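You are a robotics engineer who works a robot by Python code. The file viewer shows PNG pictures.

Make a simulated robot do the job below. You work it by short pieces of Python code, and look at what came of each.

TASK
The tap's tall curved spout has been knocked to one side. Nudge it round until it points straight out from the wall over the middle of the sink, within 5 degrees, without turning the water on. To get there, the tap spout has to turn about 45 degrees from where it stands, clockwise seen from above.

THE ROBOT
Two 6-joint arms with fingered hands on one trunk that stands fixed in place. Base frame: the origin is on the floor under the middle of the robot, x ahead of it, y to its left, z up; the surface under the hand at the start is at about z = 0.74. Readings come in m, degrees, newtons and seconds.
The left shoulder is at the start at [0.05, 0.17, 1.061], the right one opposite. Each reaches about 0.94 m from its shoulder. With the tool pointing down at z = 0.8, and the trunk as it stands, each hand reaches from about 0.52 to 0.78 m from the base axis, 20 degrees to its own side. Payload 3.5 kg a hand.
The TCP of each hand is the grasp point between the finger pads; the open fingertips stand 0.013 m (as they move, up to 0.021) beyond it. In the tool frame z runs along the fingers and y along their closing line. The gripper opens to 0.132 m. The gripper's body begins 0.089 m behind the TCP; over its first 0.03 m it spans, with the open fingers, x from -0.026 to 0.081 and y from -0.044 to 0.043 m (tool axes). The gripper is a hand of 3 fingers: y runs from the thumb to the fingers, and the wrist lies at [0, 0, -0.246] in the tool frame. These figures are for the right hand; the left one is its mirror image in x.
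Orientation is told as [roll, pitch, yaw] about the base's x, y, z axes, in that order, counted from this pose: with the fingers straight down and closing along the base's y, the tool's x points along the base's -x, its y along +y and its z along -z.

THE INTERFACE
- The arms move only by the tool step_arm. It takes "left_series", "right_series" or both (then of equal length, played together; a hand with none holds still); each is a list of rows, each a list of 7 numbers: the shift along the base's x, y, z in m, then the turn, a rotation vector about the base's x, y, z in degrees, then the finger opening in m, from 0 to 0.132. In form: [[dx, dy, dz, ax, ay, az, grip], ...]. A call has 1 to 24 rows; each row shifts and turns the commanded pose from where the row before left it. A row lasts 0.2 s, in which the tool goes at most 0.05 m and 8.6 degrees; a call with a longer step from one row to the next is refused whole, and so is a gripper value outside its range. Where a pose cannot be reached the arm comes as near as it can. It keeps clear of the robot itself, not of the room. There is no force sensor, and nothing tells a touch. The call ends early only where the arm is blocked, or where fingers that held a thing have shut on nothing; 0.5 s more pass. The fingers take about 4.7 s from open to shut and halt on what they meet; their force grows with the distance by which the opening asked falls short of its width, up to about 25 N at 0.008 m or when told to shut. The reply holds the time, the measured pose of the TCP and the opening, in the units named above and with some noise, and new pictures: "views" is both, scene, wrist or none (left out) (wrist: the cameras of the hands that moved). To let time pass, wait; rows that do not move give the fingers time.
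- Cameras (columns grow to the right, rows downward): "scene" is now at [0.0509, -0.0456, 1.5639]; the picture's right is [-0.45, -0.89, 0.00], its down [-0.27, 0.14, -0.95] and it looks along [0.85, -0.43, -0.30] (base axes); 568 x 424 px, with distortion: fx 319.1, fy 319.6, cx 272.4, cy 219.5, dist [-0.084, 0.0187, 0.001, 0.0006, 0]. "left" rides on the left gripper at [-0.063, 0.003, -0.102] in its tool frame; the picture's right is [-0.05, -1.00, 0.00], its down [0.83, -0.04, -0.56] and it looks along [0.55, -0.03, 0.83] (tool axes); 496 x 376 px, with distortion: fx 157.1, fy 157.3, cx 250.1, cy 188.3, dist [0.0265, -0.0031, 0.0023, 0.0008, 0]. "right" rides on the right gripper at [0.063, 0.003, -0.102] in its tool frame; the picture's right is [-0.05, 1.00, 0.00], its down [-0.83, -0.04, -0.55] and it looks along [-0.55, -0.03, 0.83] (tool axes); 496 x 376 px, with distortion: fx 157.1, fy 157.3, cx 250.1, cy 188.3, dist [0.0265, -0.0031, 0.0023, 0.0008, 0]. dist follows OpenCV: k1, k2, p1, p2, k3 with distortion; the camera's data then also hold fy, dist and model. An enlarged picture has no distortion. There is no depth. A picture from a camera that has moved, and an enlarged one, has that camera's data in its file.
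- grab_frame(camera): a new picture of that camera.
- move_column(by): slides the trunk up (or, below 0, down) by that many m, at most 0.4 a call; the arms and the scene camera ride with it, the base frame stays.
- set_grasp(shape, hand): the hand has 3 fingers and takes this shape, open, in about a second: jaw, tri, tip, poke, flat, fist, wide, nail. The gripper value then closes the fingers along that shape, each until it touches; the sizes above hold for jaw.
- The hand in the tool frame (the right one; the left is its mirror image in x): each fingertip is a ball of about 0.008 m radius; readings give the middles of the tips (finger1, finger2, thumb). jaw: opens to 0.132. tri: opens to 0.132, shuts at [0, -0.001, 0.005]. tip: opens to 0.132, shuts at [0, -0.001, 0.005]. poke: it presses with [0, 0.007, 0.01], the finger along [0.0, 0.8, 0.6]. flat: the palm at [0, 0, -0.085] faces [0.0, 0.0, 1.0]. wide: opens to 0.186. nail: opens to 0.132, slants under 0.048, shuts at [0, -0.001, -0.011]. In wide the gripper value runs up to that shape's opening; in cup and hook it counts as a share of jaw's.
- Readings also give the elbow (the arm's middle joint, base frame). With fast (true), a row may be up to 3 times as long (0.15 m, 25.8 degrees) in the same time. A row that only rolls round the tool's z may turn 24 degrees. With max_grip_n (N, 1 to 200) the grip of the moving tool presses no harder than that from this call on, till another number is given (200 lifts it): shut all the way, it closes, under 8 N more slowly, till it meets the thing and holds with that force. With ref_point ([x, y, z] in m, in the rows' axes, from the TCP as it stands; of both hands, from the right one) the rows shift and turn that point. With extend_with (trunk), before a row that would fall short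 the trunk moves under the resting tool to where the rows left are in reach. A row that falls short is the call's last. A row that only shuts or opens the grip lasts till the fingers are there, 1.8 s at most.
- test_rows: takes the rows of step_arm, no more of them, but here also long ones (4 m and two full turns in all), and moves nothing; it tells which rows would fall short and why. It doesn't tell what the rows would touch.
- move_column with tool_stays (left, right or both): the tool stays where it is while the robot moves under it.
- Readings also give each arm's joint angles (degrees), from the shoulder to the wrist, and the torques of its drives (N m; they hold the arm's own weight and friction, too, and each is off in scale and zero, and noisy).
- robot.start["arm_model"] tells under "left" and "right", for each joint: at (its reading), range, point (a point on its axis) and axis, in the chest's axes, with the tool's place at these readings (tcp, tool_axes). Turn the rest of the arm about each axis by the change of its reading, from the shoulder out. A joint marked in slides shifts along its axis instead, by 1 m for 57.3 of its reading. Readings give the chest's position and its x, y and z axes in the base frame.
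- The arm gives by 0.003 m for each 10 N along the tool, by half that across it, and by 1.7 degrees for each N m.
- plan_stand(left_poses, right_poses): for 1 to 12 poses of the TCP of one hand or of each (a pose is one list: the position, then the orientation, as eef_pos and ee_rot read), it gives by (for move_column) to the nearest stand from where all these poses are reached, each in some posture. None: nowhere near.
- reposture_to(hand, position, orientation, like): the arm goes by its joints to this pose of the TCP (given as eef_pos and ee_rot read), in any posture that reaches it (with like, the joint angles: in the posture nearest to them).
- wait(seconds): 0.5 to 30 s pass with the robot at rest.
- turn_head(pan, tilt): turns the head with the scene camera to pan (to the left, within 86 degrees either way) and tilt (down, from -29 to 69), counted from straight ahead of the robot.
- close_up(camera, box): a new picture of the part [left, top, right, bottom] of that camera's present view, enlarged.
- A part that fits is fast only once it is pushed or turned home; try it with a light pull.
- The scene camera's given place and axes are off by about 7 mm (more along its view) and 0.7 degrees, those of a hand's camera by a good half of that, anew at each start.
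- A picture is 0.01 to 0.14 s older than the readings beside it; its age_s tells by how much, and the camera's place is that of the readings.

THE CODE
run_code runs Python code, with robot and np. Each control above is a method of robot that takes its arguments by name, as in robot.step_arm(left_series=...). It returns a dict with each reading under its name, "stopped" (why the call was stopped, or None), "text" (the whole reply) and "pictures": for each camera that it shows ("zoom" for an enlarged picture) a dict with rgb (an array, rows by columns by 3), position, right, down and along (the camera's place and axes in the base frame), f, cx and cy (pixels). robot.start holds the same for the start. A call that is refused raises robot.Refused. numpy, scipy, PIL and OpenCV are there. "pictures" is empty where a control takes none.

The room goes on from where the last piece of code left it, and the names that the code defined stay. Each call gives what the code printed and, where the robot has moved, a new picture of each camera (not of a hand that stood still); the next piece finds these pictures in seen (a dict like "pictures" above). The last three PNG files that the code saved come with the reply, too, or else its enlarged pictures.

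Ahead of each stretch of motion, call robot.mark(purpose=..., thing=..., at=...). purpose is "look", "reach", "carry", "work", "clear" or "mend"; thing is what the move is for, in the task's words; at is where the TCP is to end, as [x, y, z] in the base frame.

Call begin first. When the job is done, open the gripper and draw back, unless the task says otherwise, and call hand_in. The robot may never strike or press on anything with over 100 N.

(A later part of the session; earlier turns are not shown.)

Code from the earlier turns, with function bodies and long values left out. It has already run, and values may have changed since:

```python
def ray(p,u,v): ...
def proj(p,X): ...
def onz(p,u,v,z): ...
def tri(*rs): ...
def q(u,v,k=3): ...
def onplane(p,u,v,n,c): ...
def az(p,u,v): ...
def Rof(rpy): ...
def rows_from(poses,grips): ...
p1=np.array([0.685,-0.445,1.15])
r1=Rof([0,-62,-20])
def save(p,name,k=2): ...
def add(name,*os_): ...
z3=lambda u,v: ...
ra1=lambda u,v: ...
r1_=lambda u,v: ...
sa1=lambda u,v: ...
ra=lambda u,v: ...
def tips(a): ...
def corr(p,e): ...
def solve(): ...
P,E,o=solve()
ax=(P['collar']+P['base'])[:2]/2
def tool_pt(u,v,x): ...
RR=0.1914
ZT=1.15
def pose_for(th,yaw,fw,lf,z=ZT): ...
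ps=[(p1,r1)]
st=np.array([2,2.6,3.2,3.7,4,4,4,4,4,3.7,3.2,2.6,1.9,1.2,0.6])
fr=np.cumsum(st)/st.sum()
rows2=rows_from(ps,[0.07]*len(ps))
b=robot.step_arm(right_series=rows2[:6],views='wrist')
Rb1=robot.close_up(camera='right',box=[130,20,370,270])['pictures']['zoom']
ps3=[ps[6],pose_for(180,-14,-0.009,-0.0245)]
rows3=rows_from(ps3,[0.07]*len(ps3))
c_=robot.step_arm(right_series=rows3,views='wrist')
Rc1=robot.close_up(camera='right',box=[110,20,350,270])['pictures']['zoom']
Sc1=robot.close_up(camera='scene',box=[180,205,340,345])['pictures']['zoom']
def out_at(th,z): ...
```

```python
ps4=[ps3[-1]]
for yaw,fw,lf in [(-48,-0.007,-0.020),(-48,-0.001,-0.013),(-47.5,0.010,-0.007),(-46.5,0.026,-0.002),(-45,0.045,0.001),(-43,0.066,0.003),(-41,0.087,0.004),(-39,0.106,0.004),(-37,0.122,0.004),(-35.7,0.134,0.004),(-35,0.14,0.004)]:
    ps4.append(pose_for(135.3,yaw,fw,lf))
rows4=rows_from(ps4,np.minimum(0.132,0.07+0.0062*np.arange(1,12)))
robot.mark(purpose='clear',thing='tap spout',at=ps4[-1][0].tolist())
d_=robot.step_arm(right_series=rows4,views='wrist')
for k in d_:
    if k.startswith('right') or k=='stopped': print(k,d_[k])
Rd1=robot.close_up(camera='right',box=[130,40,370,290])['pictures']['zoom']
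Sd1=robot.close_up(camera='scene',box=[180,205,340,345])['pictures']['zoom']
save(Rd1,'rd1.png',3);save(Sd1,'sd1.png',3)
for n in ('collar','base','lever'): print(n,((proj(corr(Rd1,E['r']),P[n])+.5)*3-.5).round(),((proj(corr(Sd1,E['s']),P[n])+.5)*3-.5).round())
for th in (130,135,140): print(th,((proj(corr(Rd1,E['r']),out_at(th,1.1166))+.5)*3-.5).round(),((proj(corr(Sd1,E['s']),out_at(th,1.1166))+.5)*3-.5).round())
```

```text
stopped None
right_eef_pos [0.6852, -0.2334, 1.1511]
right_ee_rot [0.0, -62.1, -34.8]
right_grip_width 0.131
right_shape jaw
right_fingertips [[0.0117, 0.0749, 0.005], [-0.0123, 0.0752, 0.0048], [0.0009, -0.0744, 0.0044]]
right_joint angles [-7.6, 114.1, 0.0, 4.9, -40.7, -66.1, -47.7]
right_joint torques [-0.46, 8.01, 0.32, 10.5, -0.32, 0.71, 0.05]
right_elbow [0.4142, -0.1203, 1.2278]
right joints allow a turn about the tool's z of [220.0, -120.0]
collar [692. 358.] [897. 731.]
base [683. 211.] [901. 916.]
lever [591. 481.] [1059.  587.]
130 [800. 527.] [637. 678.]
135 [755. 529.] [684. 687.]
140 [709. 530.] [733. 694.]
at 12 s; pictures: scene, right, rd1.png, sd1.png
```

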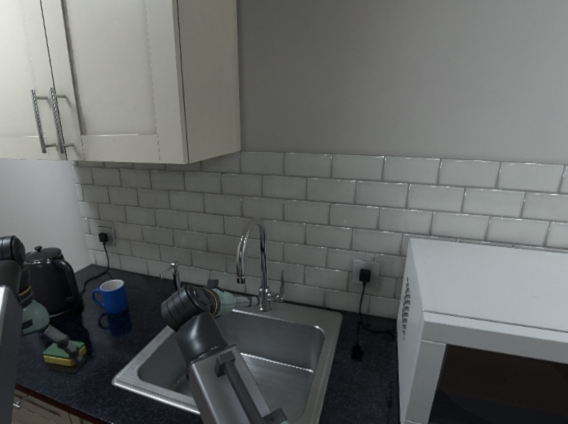

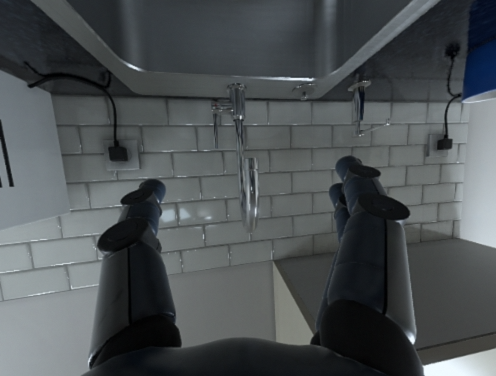

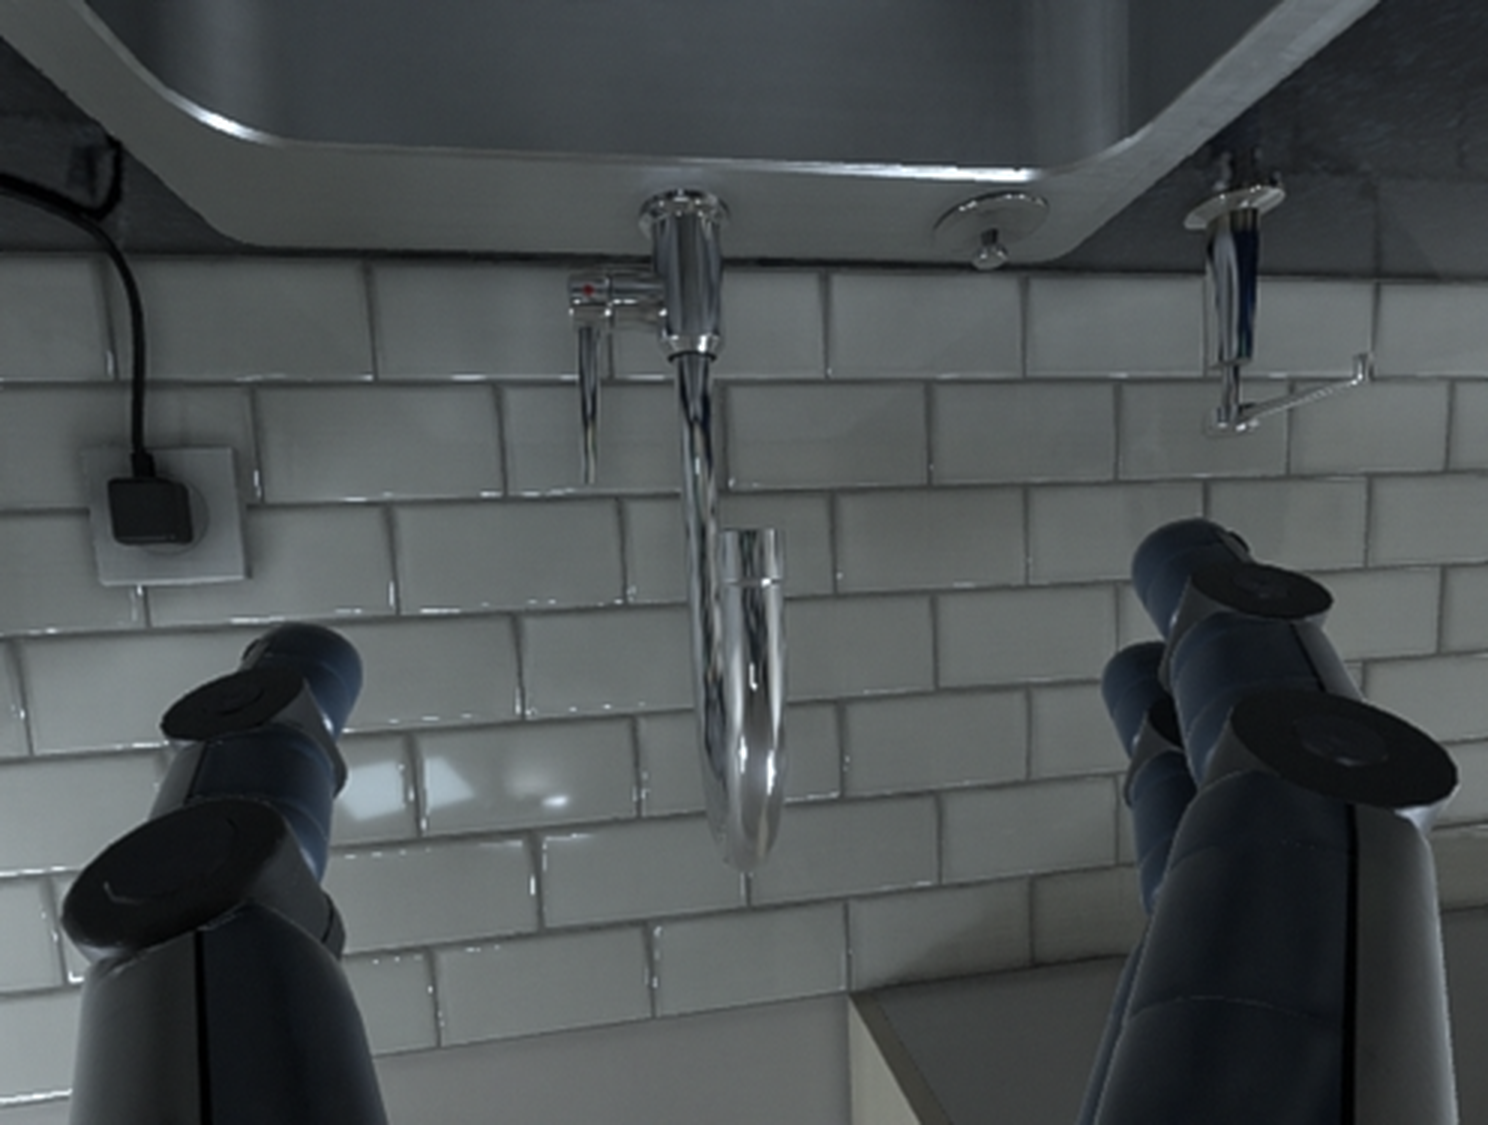

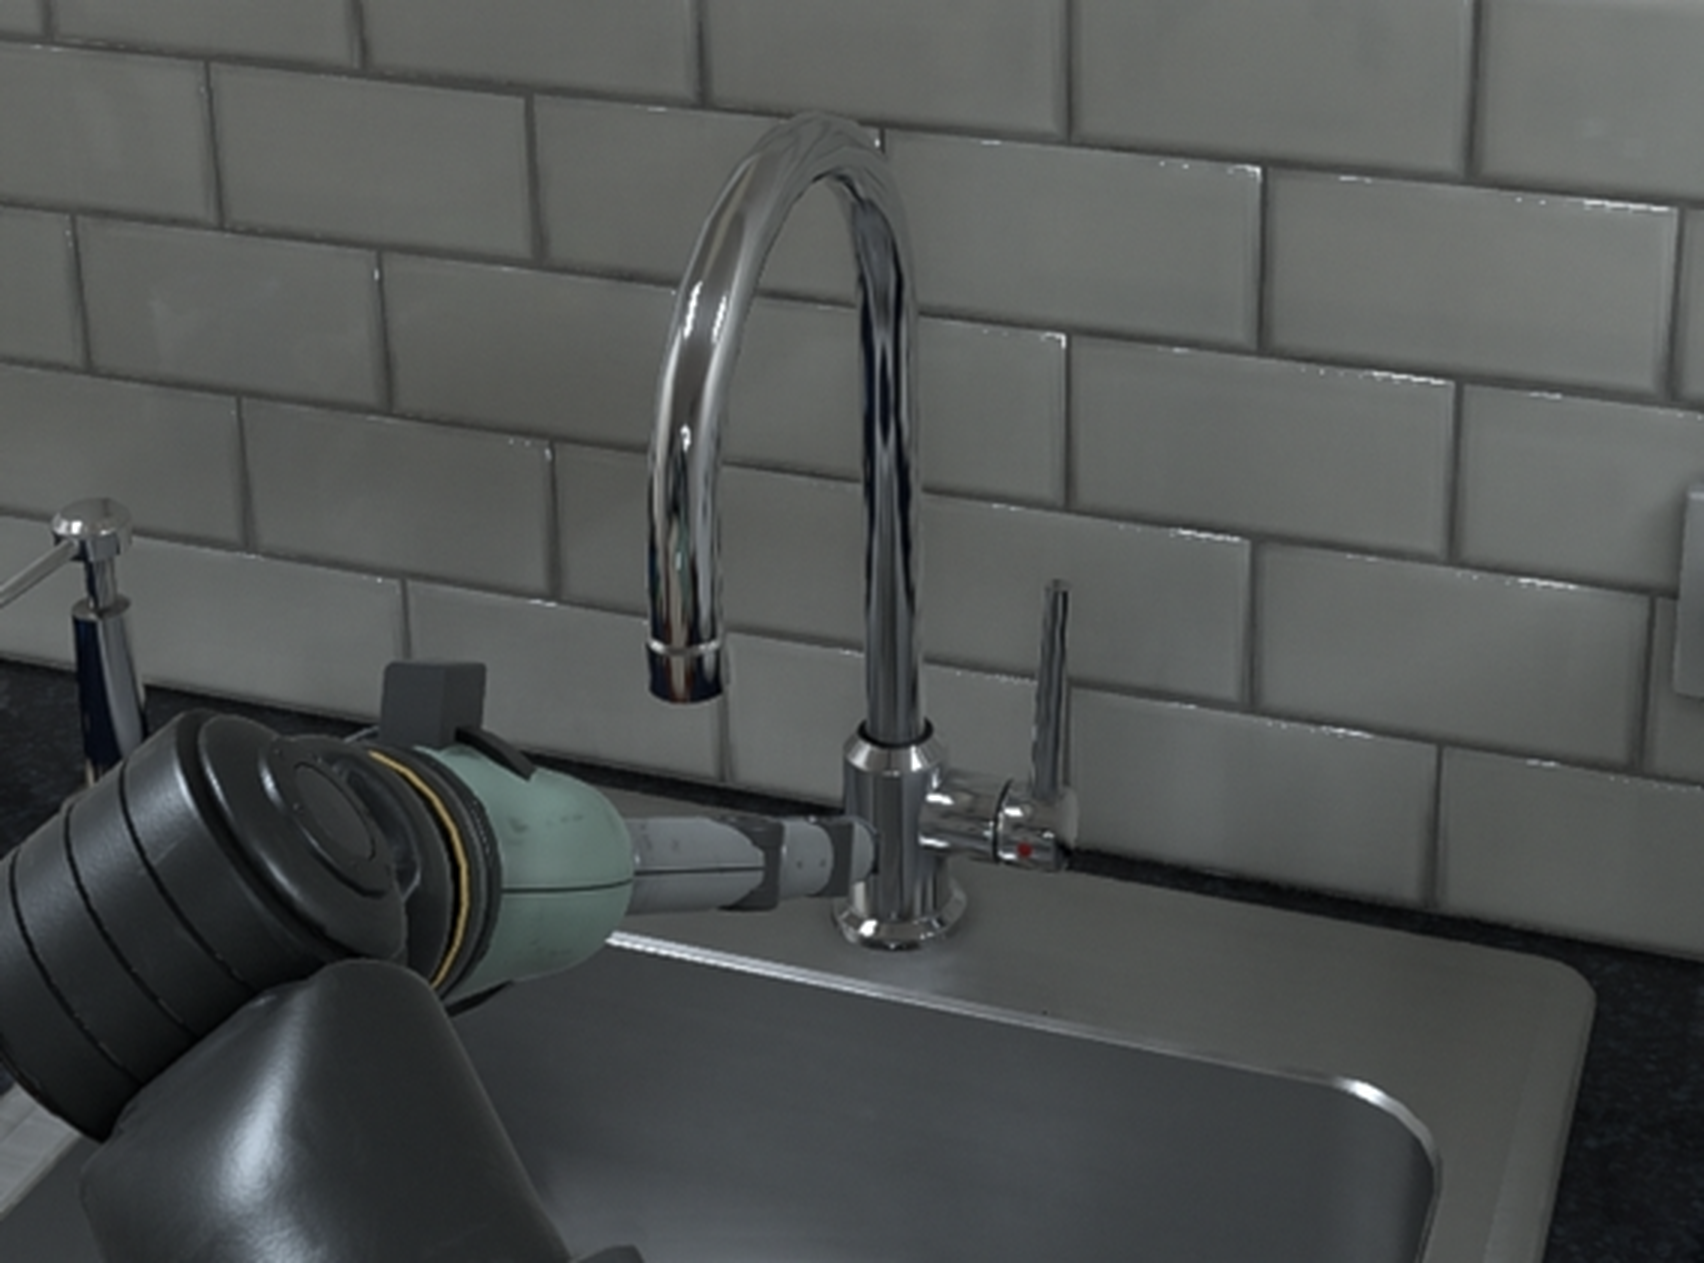

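Request:
hand_in()

```text
Handed in.
```

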